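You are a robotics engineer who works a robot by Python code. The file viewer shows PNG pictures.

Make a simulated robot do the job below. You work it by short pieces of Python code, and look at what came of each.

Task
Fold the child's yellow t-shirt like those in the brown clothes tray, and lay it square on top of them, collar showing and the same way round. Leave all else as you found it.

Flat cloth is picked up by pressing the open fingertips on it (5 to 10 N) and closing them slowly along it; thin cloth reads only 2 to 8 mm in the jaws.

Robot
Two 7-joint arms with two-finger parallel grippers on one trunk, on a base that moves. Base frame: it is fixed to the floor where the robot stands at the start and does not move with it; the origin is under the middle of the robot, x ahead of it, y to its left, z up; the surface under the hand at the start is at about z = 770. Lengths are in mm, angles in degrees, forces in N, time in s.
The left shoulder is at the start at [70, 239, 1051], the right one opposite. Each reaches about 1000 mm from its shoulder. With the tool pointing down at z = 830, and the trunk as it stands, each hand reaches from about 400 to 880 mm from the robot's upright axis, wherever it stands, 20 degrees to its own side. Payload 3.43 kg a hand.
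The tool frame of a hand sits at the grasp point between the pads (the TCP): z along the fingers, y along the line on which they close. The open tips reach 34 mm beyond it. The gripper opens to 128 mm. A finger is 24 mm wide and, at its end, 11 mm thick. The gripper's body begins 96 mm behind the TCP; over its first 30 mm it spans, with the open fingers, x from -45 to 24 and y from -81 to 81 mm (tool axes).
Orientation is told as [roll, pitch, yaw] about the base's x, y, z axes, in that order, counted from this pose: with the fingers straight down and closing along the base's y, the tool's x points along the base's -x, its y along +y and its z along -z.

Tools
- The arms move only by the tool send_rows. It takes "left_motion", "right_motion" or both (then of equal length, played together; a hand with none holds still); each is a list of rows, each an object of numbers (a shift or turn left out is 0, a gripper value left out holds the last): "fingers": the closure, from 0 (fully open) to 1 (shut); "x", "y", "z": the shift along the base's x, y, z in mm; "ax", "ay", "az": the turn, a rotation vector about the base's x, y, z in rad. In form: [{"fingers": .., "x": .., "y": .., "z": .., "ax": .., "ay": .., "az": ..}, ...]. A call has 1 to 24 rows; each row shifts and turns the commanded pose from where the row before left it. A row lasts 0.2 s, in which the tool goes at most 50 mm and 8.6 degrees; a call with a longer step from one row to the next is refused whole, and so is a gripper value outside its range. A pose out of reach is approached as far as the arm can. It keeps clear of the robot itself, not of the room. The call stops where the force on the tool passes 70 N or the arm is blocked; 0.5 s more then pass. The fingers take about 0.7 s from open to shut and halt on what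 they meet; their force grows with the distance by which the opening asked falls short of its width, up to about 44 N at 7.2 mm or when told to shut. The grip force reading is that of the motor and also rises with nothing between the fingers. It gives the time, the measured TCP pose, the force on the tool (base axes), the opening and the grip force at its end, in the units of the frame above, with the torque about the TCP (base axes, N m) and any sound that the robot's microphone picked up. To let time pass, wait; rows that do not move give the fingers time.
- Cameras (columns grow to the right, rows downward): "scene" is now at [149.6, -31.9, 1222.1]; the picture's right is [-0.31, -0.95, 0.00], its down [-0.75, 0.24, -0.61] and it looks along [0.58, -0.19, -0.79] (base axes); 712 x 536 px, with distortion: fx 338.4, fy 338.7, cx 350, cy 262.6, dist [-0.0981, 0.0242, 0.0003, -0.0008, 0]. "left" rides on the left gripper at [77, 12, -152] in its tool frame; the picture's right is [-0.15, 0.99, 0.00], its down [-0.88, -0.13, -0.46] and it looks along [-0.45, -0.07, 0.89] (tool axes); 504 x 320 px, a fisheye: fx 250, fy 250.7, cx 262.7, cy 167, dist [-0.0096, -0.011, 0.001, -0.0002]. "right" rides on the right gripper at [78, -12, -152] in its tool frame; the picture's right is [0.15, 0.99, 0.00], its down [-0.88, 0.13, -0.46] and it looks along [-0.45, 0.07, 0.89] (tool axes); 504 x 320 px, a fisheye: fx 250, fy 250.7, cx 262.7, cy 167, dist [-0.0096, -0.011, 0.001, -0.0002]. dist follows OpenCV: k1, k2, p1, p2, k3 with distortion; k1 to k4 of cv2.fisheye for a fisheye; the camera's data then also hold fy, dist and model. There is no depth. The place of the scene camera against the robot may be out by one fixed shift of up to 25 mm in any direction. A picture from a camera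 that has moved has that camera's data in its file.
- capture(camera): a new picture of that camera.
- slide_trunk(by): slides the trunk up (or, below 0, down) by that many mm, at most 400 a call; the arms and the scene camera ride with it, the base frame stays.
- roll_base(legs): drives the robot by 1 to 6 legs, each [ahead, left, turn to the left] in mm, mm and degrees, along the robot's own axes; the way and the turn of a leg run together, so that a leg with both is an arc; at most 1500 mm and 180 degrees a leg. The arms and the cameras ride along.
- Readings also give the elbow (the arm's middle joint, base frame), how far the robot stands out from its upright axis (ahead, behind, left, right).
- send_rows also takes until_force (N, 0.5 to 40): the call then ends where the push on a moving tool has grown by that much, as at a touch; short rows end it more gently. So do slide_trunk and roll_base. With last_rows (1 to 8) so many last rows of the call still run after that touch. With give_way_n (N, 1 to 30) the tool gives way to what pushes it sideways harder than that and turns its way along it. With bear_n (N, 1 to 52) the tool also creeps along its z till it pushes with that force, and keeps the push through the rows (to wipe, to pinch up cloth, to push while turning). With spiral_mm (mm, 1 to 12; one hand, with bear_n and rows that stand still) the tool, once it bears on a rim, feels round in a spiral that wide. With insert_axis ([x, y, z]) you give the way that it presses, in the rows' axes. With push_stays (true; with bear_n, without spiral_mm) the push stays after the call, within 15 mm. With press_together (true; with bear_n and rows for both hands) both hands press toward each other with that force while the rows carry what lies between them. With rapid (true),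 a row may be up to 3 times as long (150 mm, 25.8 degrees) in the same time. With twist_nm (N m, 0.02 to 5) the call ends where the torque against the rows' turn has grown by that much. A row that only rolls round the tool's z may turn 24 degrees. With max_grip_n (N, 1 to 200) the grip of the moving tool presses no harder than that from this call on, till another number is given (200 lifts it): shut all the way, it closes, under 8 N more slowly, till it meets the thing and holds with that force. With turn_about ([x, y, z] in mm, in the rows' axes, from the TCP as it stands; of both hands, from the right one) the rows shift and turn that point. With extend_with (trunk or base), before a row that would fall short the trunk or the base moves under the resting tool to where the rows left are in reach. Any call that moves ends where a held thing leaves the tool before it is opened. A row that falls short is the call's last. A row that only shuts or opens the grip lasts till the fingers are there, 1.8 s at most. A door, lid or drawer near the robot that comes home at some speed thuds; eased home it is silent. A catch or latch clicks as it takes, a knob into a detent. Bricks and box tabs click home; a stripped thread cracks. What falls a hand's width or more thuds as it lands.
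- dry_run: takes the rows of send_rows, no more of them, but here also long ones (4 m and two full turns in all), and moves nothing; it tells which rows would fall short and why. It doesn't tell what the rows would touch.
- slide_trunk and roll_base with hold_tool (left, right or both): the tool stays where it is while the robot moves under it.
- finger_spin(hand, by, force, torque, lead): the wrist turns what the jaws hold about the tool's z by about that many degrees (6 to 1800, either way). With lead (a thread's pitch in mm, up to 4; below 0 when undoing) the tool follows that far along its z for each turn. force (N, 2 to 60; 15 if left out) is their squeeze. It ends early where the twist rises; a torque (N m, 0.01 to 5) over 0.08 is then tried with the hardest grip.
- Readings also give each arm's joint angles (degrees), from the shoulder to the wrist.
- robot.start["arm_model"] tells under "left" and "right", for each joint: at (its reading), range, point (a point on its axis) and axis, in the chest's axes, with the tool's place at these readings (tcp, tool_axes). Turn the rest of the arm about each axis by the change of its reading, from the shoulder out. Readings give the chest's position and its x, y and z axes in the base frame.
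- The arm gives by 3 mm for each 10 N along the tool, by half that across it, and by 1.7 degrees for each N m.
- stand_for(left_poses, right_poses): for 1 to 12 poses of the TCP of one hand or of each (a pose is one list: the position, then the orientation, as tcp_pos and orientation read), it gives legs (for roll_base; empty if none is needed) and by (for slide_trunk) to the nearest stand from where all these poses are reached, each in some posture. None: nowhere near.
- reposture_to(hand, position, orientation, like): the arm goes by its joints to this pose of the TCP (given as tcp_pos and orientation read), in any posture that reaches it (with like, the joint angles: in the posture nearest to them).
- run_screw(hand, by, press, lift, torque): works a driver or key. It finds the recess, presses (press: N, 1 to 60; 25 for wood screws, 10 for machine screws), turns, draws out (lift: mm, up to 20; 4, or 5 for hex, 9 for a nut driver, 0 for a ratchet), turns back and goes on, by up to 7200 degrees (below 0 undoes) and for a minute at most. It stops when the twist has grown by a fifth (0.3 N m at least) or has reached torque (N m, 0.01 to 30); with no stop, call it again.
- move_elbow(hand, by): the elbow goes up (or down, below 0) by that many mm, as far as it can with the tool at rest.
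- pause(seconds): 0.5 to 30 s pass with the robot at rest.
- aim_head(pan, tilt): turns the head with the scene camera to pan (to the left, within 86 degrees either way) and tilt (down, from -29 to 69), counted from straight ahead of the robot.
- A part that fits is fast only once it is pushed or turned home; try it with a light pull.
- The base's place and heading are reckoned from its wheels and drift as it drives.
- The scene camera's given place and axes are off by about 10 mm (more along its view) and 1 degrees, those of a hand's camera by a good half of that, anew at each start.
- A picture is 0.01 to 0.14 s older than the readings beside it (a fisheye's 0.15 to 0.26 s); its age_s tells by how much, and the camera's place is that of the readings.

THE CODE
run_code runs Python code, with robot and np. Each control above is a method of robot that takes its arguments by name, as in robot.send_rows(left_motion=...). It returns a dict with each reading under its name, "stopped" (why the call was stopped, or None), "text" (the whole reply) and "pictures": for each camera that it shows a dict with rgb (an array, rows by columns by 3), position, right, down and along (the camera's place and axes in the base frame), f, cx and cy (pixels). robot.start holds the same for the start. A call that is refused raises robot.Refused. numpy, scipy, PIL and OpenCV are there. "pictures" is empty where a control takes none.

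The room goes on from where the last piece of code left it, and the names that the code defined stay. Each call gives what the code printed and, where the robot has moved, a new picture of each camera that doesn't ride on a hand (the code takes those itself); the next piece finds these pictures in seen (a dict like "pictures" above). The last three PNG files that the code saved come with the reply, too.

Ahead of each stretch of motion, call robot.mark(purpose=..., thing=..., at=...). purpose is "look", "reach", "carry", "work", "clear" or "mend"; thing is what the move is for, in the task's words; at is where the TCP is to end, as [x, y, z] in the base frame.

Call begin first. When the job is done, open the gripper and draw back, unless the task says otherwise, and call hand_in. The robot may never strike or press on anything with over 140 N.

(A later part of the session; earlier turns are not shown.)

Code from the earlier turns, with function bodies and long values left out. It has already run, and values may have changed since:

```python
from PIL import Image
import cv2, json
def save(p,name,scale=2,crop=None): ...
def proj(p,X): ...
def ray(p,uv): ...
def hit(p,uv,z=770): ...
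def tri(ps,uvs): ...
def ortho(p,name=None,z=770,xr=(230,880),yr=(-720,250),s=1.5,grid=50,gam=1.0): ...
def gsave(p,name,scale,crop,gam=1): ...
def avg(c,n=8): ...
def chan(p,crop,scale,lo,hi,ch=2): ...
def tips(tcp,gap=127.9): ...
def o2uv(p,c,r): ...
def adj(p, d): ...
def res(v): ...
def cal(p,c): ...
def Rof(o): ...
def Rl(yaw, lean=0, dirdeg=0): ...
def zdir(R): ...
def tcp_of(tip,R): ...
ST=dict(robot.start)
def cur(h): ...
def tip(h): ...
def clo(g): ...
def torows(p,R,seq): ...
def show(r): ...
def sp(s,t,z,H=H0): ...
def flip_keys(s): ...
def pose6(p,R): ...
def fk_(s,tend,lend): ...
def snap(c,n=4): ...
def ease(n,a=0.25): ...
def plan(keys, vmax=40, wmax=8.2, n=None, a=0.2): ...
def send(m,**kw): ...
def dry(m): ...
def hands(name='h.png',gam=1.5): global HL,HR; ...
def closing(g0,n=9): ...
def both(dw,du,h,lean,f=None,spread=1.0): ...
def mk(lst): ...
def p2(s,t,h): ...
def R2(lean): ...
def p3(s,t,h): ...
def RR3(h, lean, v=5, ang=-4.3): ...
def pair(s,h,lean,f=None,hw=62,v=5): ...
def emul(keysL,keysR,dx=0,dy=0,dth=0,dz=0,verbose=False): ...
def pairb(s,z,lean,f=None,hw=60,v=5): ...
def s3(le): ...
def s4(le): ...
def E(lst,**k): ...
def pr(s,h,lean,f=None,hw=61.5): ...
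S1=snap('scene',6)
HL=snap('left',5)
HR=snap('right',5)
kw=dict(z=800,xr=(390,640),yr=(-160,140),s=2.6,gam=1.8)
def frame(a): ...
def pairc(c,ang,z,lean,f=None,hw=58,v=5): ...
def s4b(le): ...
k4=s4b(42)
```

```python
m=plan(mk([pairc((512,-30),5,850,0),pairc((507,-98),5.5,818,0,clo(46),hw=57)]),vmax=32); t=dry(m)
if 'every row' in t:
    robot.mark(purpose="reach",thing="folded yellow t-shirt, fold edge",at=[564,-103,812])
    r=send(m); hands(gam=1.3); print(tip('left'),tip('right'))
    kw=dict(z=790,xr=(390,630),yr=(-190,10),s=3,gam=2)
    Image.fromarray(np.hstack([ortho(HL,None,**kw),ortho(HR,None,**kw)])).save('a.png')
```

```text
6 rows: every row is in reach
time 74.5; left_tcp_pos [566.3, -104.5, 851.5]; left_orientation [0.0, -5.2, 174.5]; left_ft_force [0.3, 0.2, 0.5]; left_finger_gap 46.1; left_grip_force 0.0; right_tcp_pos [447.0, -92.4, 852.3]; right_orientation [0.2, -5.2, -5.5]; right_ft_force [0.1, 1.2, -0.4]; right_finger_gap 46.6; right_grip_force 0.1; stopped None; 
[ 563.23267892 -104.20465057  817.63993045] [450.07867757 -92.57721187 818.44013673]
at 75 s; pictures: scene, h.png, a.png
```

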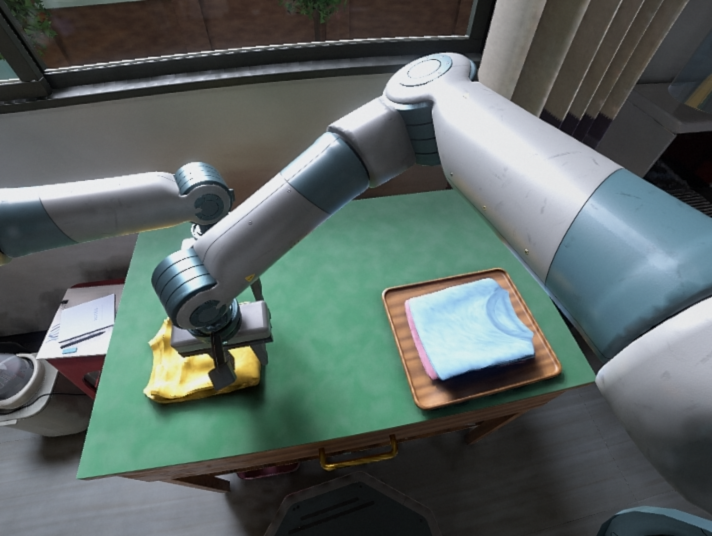

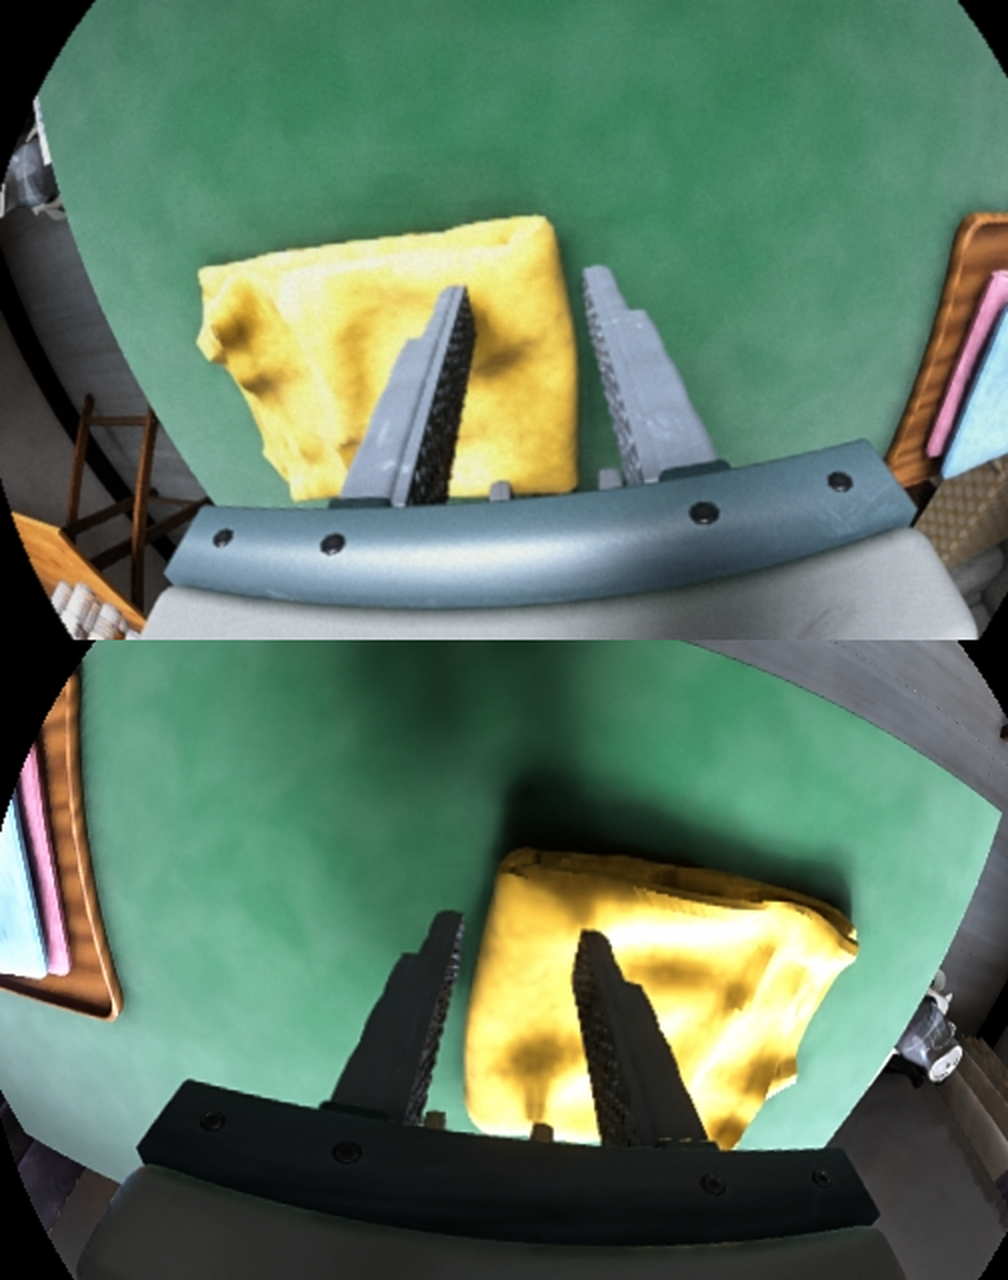

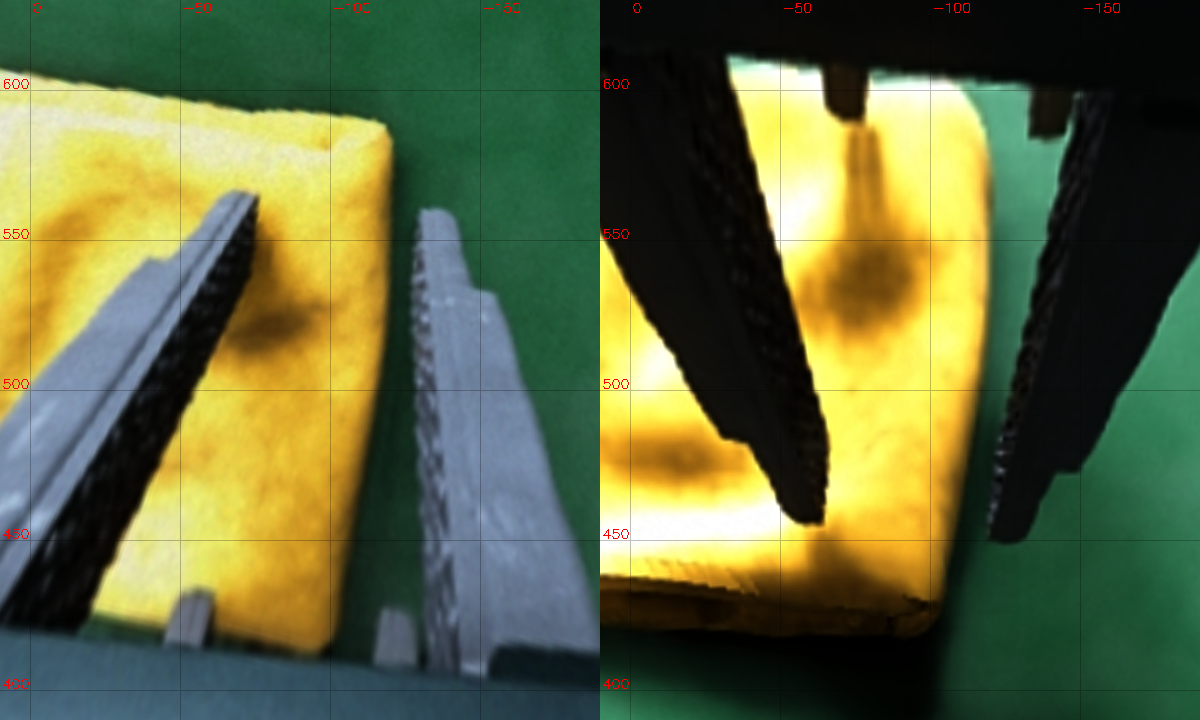

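```python
r=robot.send_rows(left_motion=[dict(z=-14),dict(z=-13),dict(z=-8)],right_motion=[dict(y=1,z=-14),dict(z=-13),dict(z=-9)]); ST.update(r); show(r)
r=robot.send_rows(left_motion=[{}]*4,right_motion=[{}]*4,bear_n=7); ST.update(r); show(r)
hands(gam=1.3); print(tip('left'),tip('right'))
```

```text
time 75.8; left_tcp_pos [566.6, -104.9, 817.3]; left_orientation [0.0, -5.2, 174.5]; left_ft_force [-0.3, 0.4, 2.0]; left_finger_gap 46.1; left_grip_force 0.2; right_tcp_pos [447.0, -91.8, 816.2]; right_orientation [0.2, -5.2, -5.5]; right_ft_force [0.7, 1.0, 1.2]; right_finger_gap 46.6; right_grip_force 0.1; stopped None; 
time 77.3; left_tcp_pos [566.3, -104.6, 814.7]; left_orientation [-0.1, -5.1, 174.5]; left_ft_force [0.8, 0.3, 4.2]; left_finger_gap 46.1; left_grip_force 0.1; right_tcp_pos [447.3, -92.2, 813.2]; right_orientation [0.3, -5.2, -5.5]; right_ft_force [-0.5, 0.8, 3.3]; right_finger_gap 46.6; right_grip_force 0.1; stopped None; 
[ 563.29720065 -104.25124769  780.83465536] [450.38434176 -92.31814219 779.34039459]
at 77 s; pictures: scene, h.png
```

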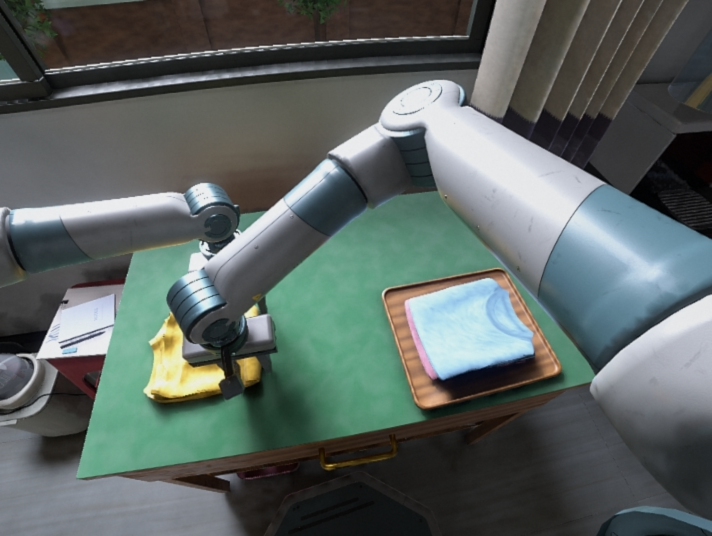

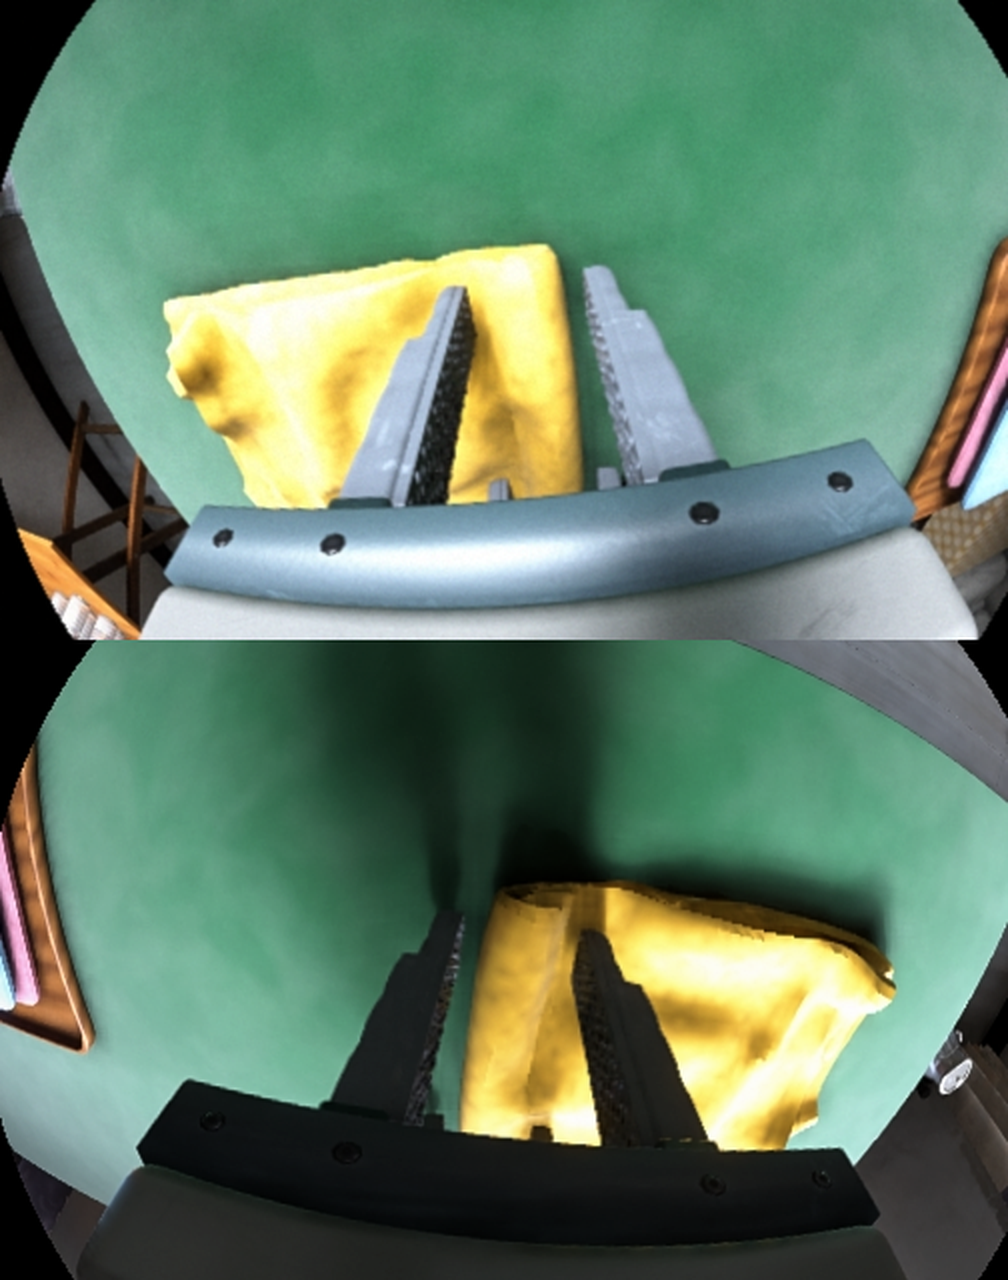

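```python
n=8
cl=[{},{},{}]+[dict(fingers=float(f),y=2.1,x=0.2) for f in np.linspace(clo(46),1,n+1)[1:]]
r=robot.send_rows(left_motion=cl,right_motion=cl,bear_n=8); ST.update(r); show(r)
if r['stopped'] or min(r['left_grip_force'],r['right_grip_force'])<15:
    r=robot.send_rows(left_motion=[dict(fingers=1.0)],right_motion=[dict(fingers=1.0)]); ST.update(r); show(r)
hands(gam=1.3); print(tip('left'),tip('right'))
```

```text
time 80.0; left_tcp_pos [567.6, -89.7, 813.7]; left_orientation [0.5, -5.3, 174.5]; left_ft_force [-1.1, -2.7, 6.8]; left_finger_gap 7.9; left_grip_force 23.3; right_tcp_pos [449.7, -76.1, 812.6]; right_orientation [0.1, -5.0, -5.7]; right_ft_force [0.8, -1.4, 7.6]; right_finger_gap 8.2; right_grip_force 19.6; stopped None; 
[564.44554011 -89.69433454 779.84664934] [452.65453271 -76.33526554 778.72943185]
at 80 s; pictures: scene, h.png
```

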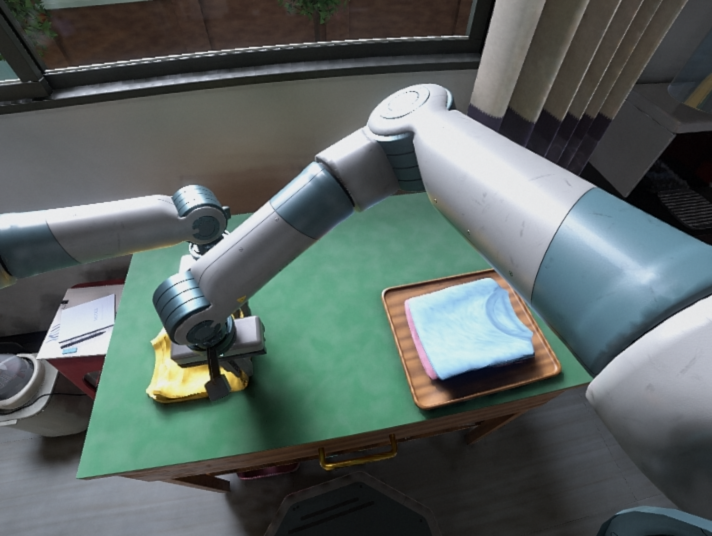

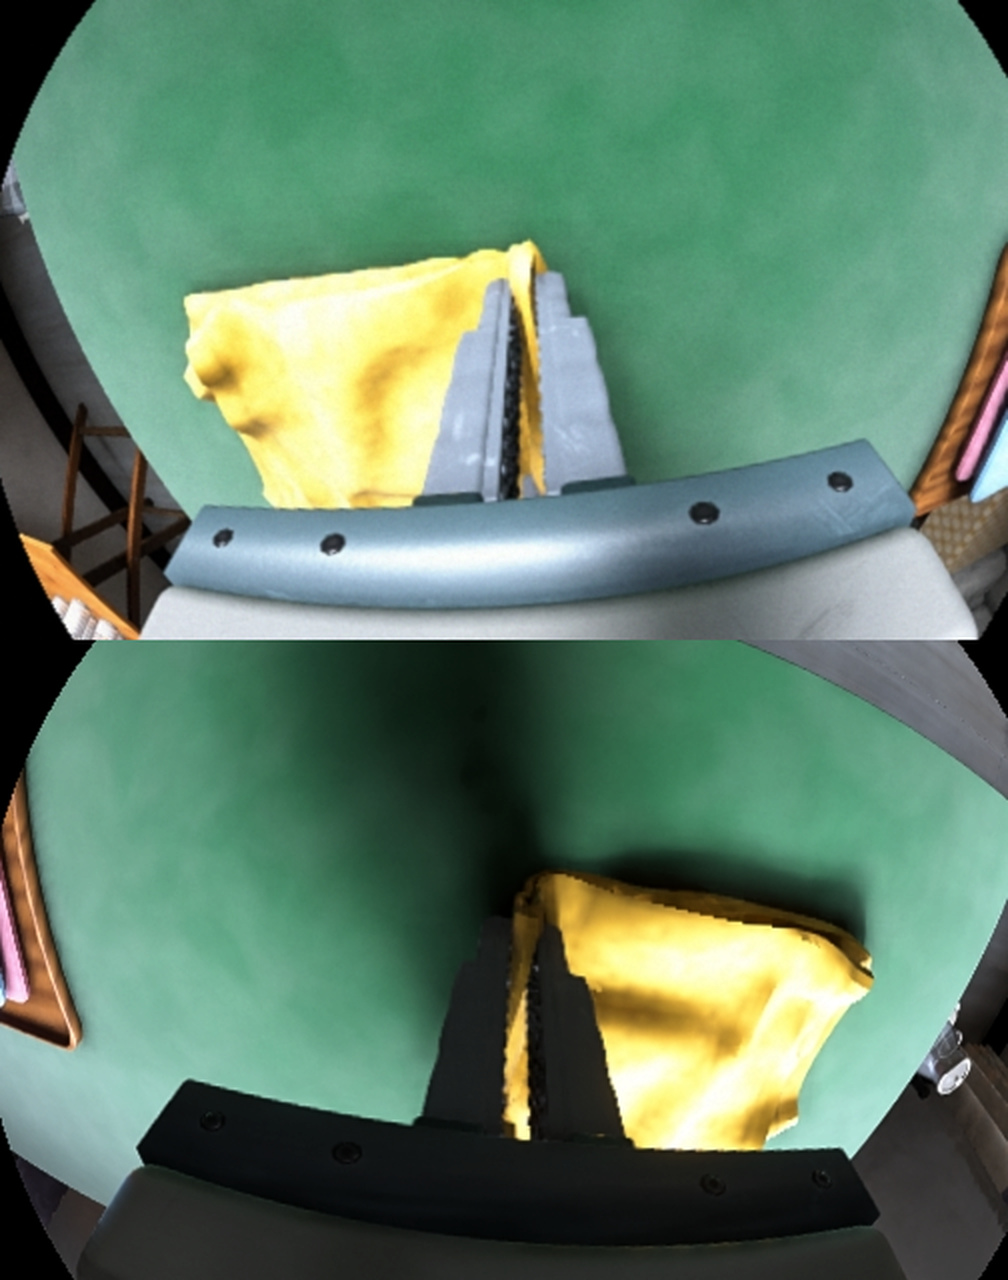

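```python
HW=56.4
m=plan(mk([pairc((509,-80),6.6,810,0,1.0,hw=HW),pairc((511,-65),6.2,890,0,1.0,hw=HW),pairc((503,-95),4.5,1025,4,1.0,hw=HW)]),vmax=26); t=dry(m)
if 'every row' in t:
    robot.mark(purpose="carry",thing="folded yellow t-shirt to the stack in the tray",at=[460,-420,865])
    r=send(m); hands(gam=1.0); S1=snap('scene'); print(tip('left'),tip('right'))
```

```text
10 rows: every row is in reach
time 82.5; left_tcp_pos [561.8, -95.2, 1055.7]; left_orientation [3.6, -4.6, 175.0]; left_ft_force [-0.6, 0.5, -0.5]; left_finger_gap 7.7; left_grip_force 22.2; right_tcp_pos [443.7, -86.8, 1055.6]; right_orientation [-3.8, -5.1, -4.1]; right_ft_force [0.1, 0.8, -0.5]; right_finger_gap 7.9; right_grip_force 18.5; stopped None; 
[ 558.90290605  -97.08956967 1021.87639326] [ 446.54693716  -89.26316512 1021.80905792]
at 84 s; pictures: scene, h.png
```

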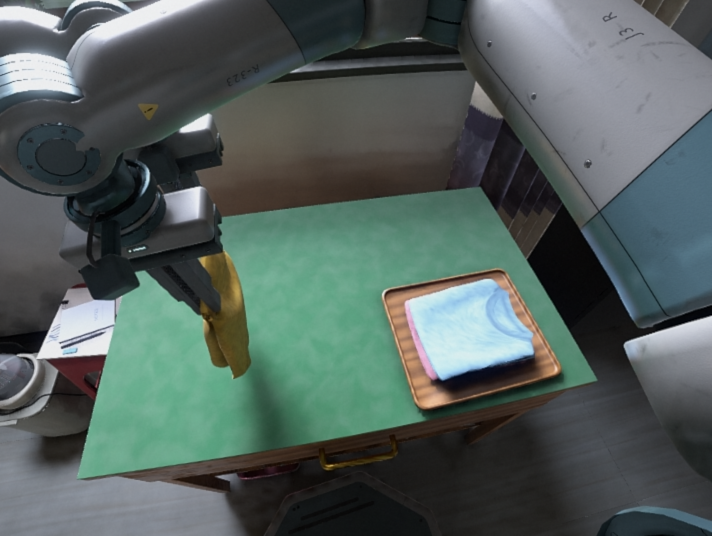

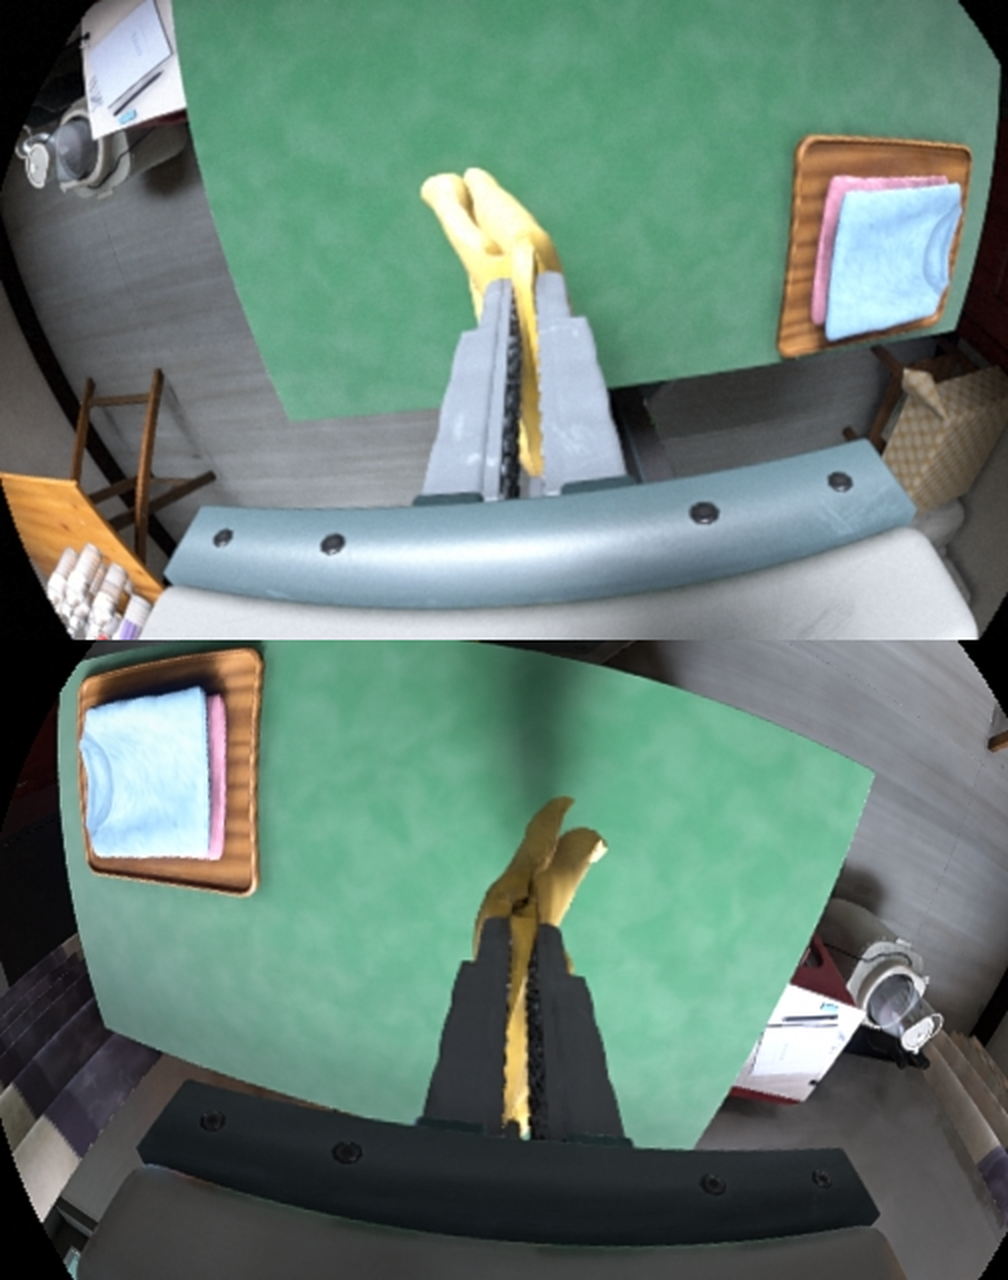

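```python
HL=snap('left',3); HR=snap('right',3); S1=snap('scene',6); SB=S1
kw=dict(z=0,xr=(-700,900),yr=(-1700,300),s=0.4,gam=0.6,grid=200)
Image.fromarray(np.hstack([ortho(HL,None,**kw),ortho(S1,None,**kw)])).save('a.png')
gsave(S1,'b.png',8,(170,230,290,390),0.7)
ortho(S1,'c.png',z=808,xr=(250,600),yr=(-720,-330),s=2.5)
print(ST['stands out'],ST['right_elbow'],ST['left_elbow'])
```

```text
[680.0, 300.0, 450.0, 320.0] [489.0, -397.0, 1344.0] [472.0, 239.0, 1290.0]
at 84 s; pictures: a.png, b.png, c.png
```

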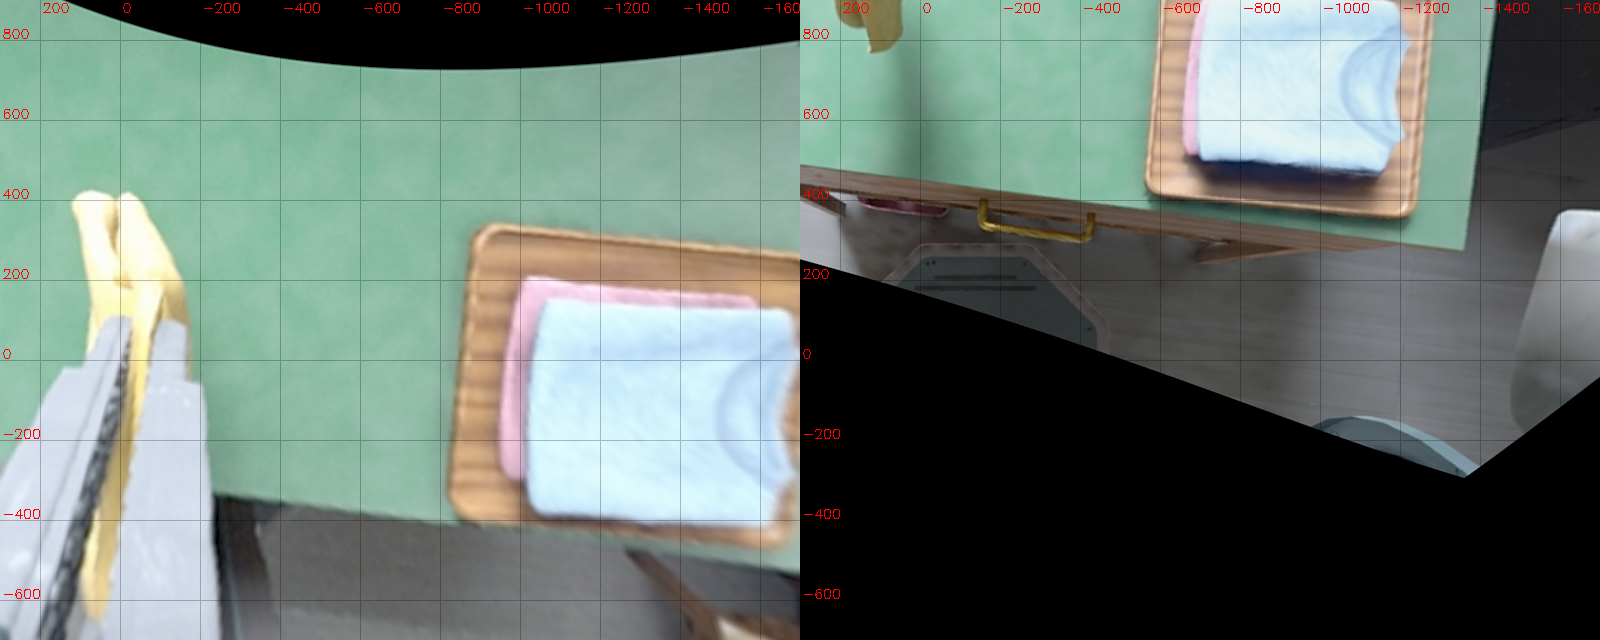

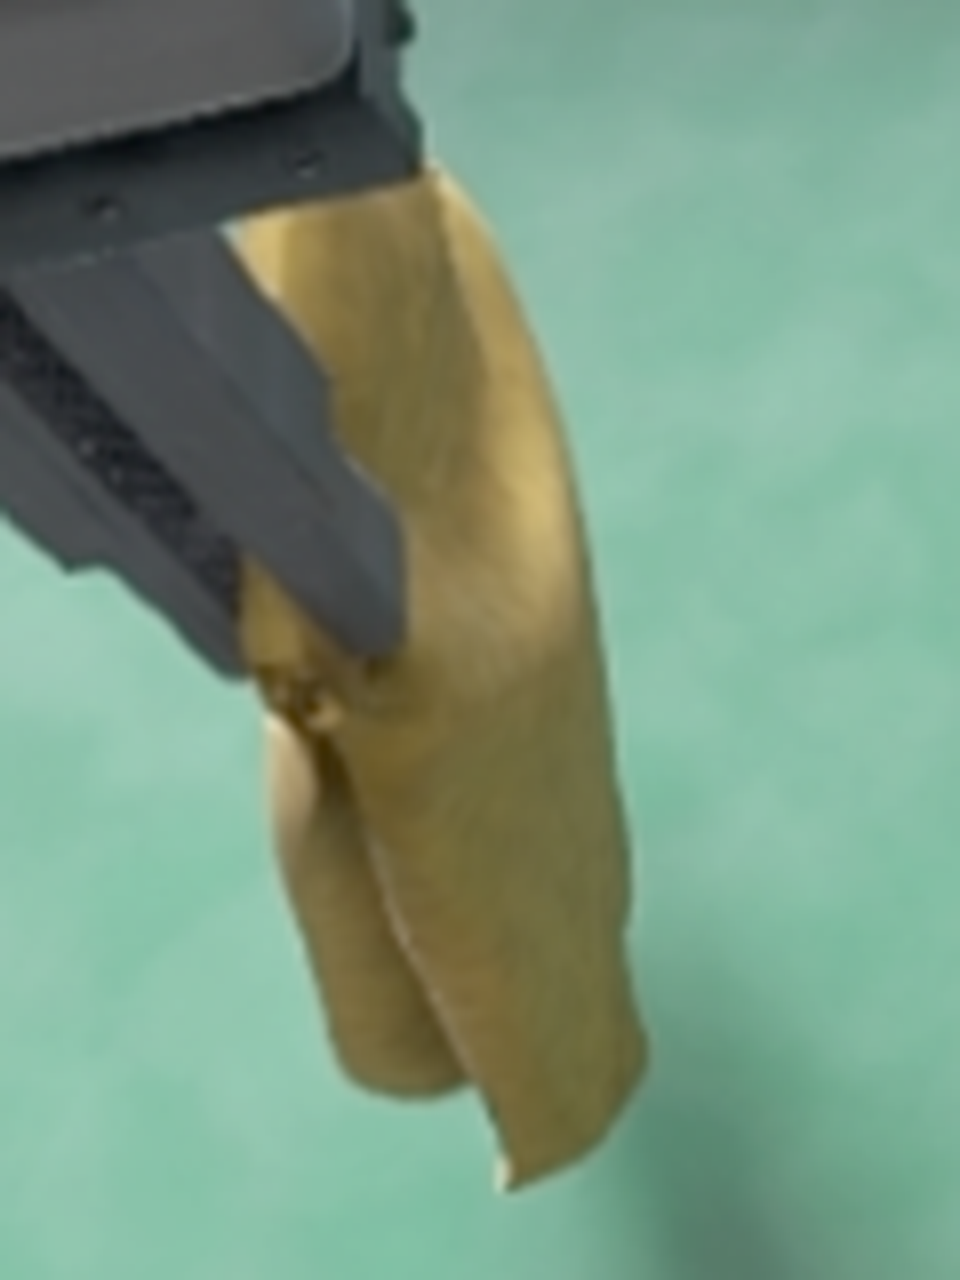

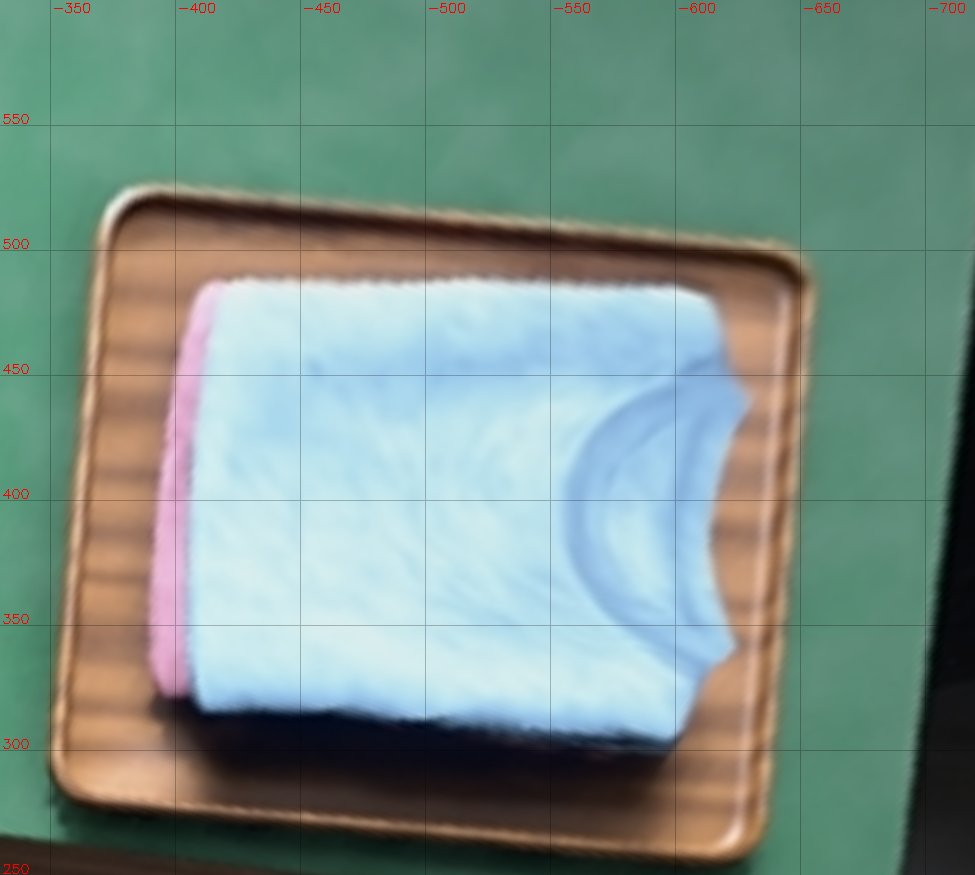

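```python
r=robot.roll_base(legs=[[-80,-250,0]]); ST.update(r); show(r); print(r['robot x, y, heading'],tip('left'),tip('right'))
HL=snap('left',4); HR=snap('right',4); S1=snap('scene',6)
kw=dict(z=808,xr=(260,560),yr=(-690,-330),s=2)
Image.fromarray(np.vstack([np.hstack([ortho(HL,None,**kw),ortho(HR,None,**kw)]),np.hstack([ortho(S1,None,**kw),ortho(SB,None,**kw)])])).save('a.png')
hands(gam=1.0)
```

```text
time 86.3; left_tcp_pos [482.3, -343.2, 1055.6]; left_orientation [3.6, -4.6, 174.8]; left_ft_force [-0.6, 0.3, -0.9]; left_finger_gap 7.7; left_grip_force 21.9; right_tcp_pos [364.0, -334.7, 1055.8]; right_orientation [-3.9, -5.1, -4.3]; right_ft_force [0.1, 0.6, -0.5]; right_finger_gap 7.9; right_grip_force 18.9; stopped None; 
[-81.5, -393.6, -0.2] [ 479.39632787 -345.07944542 1021.77639326] [ 366.83352928 -337.23210183 1022.01302659]
at 89 s; pictures: scene, a.png, h.png
```

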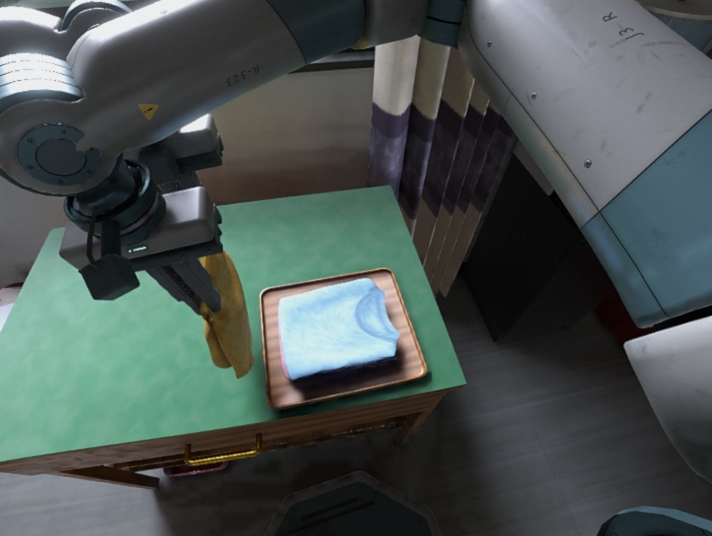

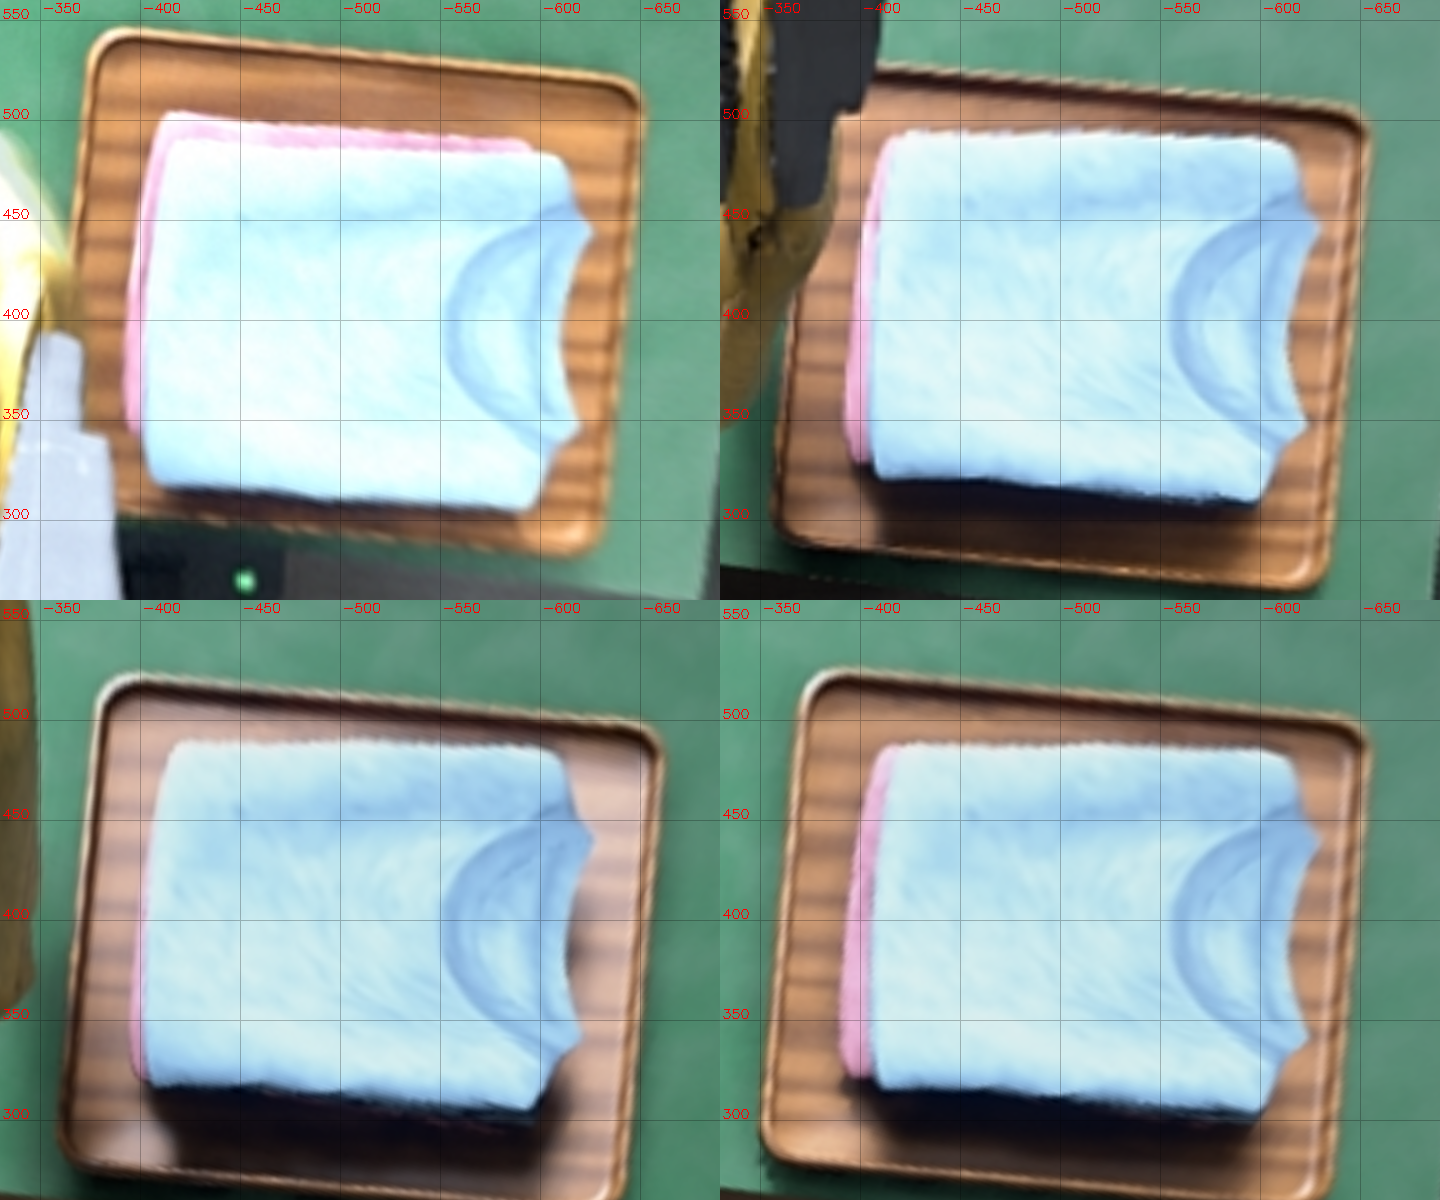

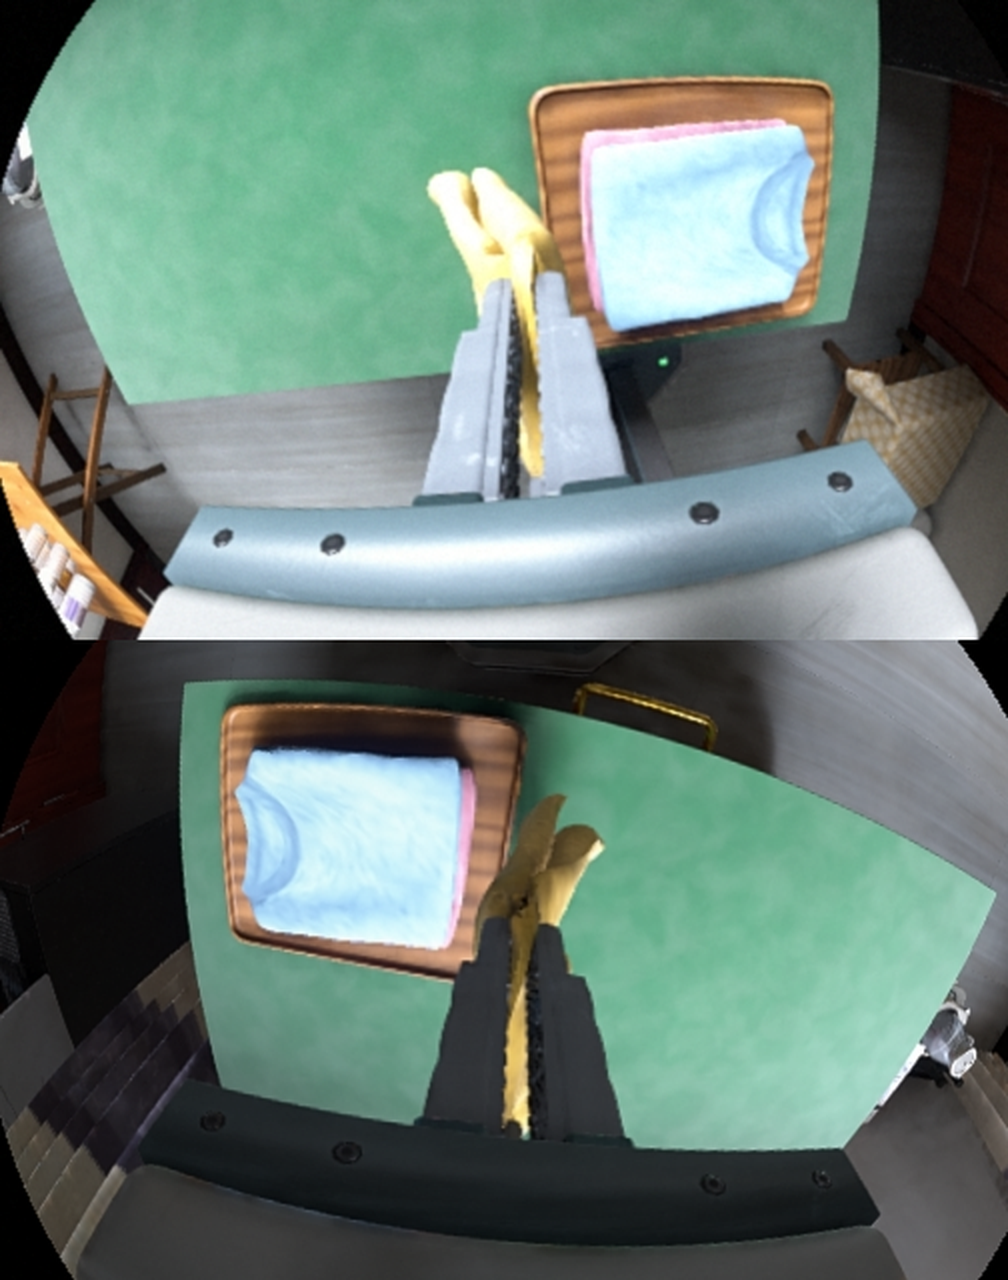

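```python
def zc(p,c,half=45,sc=7,gam=0.7):
    x0,y0=c[0]-half,c[1]-half
    a=cv2.resize((255*(p['rgb'][y0:y0+2*half,x0:x0+2*half]/255.)**gam).astype(np.uint8),None,fx=sc,fy=sc,interpolation=cv2.INTER_CUBIC)
    for u in range((x0//10+1)*10,x0+2*half,10):
        X=int((u-x0+.5)*sc); cv2.line(a,(X,0),(X,8),(255,0,0),1); cv2.putText(a,str(u),(X-12,20),0,0.4,(255,0,0),1)
    for v in range((y0//10+1)*10,y0+2*half,10):
        Y=int((v-y0+.5)*sc); cv2.line(a,(0,Y),(8,Y),(255,0,0),1); cv2.putText(a,str(v),(10,Y+4),0,0.4,(255,0,0),1)
    return a
Image.fromarray(np.hstack([zc(S1,(228,345),sc=6),zc(HR,(275,110),sc=6),zc(HL,(245,115),sc=6,gam=2)])).save('a.png')
print(tri([S1,HR],[(237,379),(281.5,77)]), tri([S1,HR],[(214,364),(300,100)]))
```

```text
(array([ 337.88443609, -320.80081201,  832.32316597]), [2.5642478406074116, 2.5642478406072198]) (array([ 363.38222078, -292.06224514,  858.10577468]), [2.328103717338548, 2.3281037173386494])
at 89 s; pictures: a.png
```

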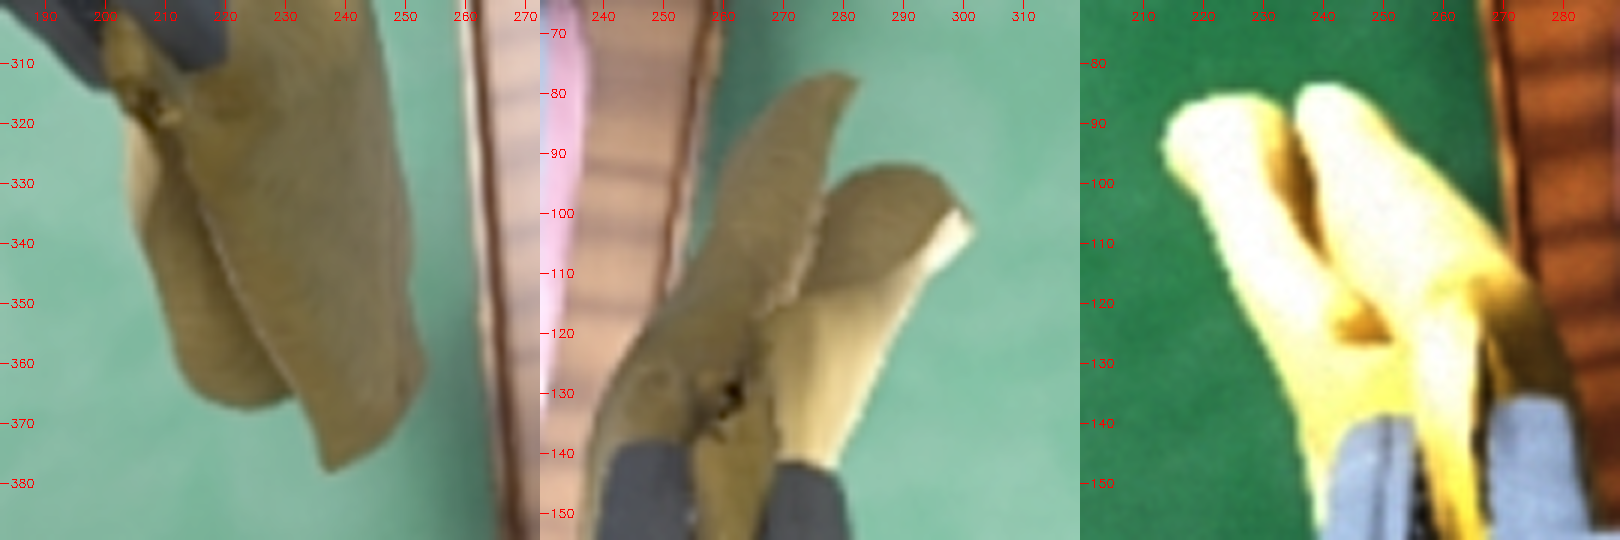

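```python
def hitx(p,uv,x):
    d=ray(p,uv); t=(x-p['position'][0])/d[:,0]; return p['position']+d*t[:,None]
for uv_,xs in [((253.5,362),(365,375,385)),((245,374),(350,360)),((250,348),(400,420)),((251,335),(440,470))]:
    print(uv_,[hitx(S1,uv_,x)[0].round().tolist() for x in xs])
print(hitx(HL,(241,83),505),hitx(HL,(222,86),500),hitx(HR,(260,92),375),hitx(HR,(288,92),345))
print(tri([S1,HR],[(253.5,362),(262,88)]),tri([S1,HR],[(226,368),(286,92)]))
```

```text
(253.5, 362) [[365.0, -348.0, 817.0], [375.0, -345.0, 795.0], [385.0, -341.0, 773.0]]
(245, 374) [[350.0, -329.0, 811.0], [360.0, -325.0, 787.0]]
(250, 348) [[400.0, -344.0, 804.0], [420.0, -337.0, 765.0]]
(251, 335) [[440.0, -345.0, 779.0], [470.0, -337.0, 724.0]]
[[ 505.         -331.34028182  853.62744223]] [[ 500.         -299.01268115  812.05969551]] [[ 375.         -355.10604205  797.29959774]] [[ 345.        -313.7259105  899.970896 ]]
(array([ 360.11916814, -350.12865654,  828.41591122]), [0.3240500210807699, 0.32405002108076986]) (array([ 352.86930131, -311.68543532,  856.8093192 ]), [4.208252655865757, 4.20825265586587])
at 89 s; pictures: none, as the robot has not moved
```

```python
def pc(y,z,lean,f=None,dx=0): return pairc((405+dx+0.04*(y+405),y),2.6,z,lean,f,hw=HW)
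go=[pairc((416,-385),3.5,1058,10,hw=HW),pc(-500,1060,28),pc(-590,1035,48)]
rest=[pc(-570,975,50),pc(-500,905,52),pc(-415,832,54),pc(-375,860,54),pc(-320,930,30)]
dry(plan(mk(go+rest),vmax=28))
m=plan(mk(go),vmax=26); t=dry(m)
```

```text
30 rows: every row is in reach
11 rows: every row is in reach
at 89 s; pictures: scene
```

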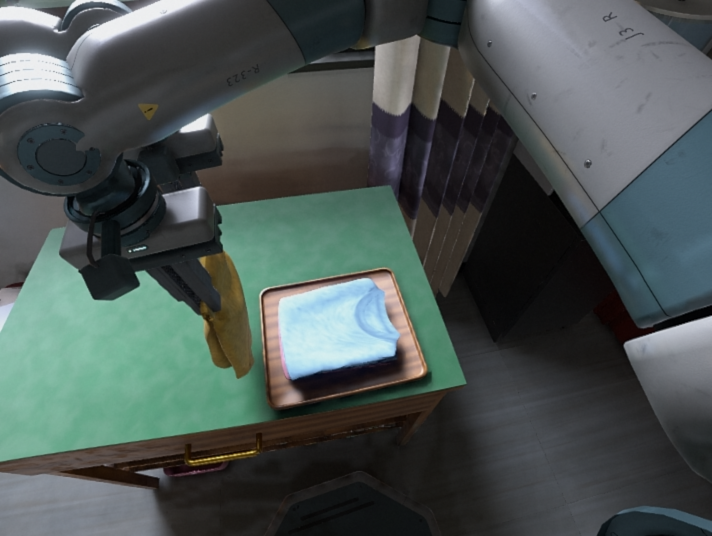

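```python
r=send(m); print(tip('left'),tip('right'))
HL=snap('left',3); HR=snap('right',3); S1=snap('scene',4)
hands(gam=0.9)
```

```text
time 92.5; left_tcp_pos [458.6, -566.5, 1057.6]; left_orientation [48.2, -3.3, 173.8]; left_ft_force [-0.8, 1.1, -1.2]; left_finger_gap 7.2; left_grip_force 20.1; right_tcp_pos [339.7, -561.8, 1057.5]; right_orientation [-47.9, -3.3, 1.1]; right_ft_force [-0.2, 1.4, -0.5]; right_finger_gap 7.7; right_grip_force 18.1; stopped None; 
[ 454.56573669 -591.55704571 1034.97547394] [ 341.496199   -586.99733973 1034.74329242]
at 94 s; pictures: scene, h.png
```

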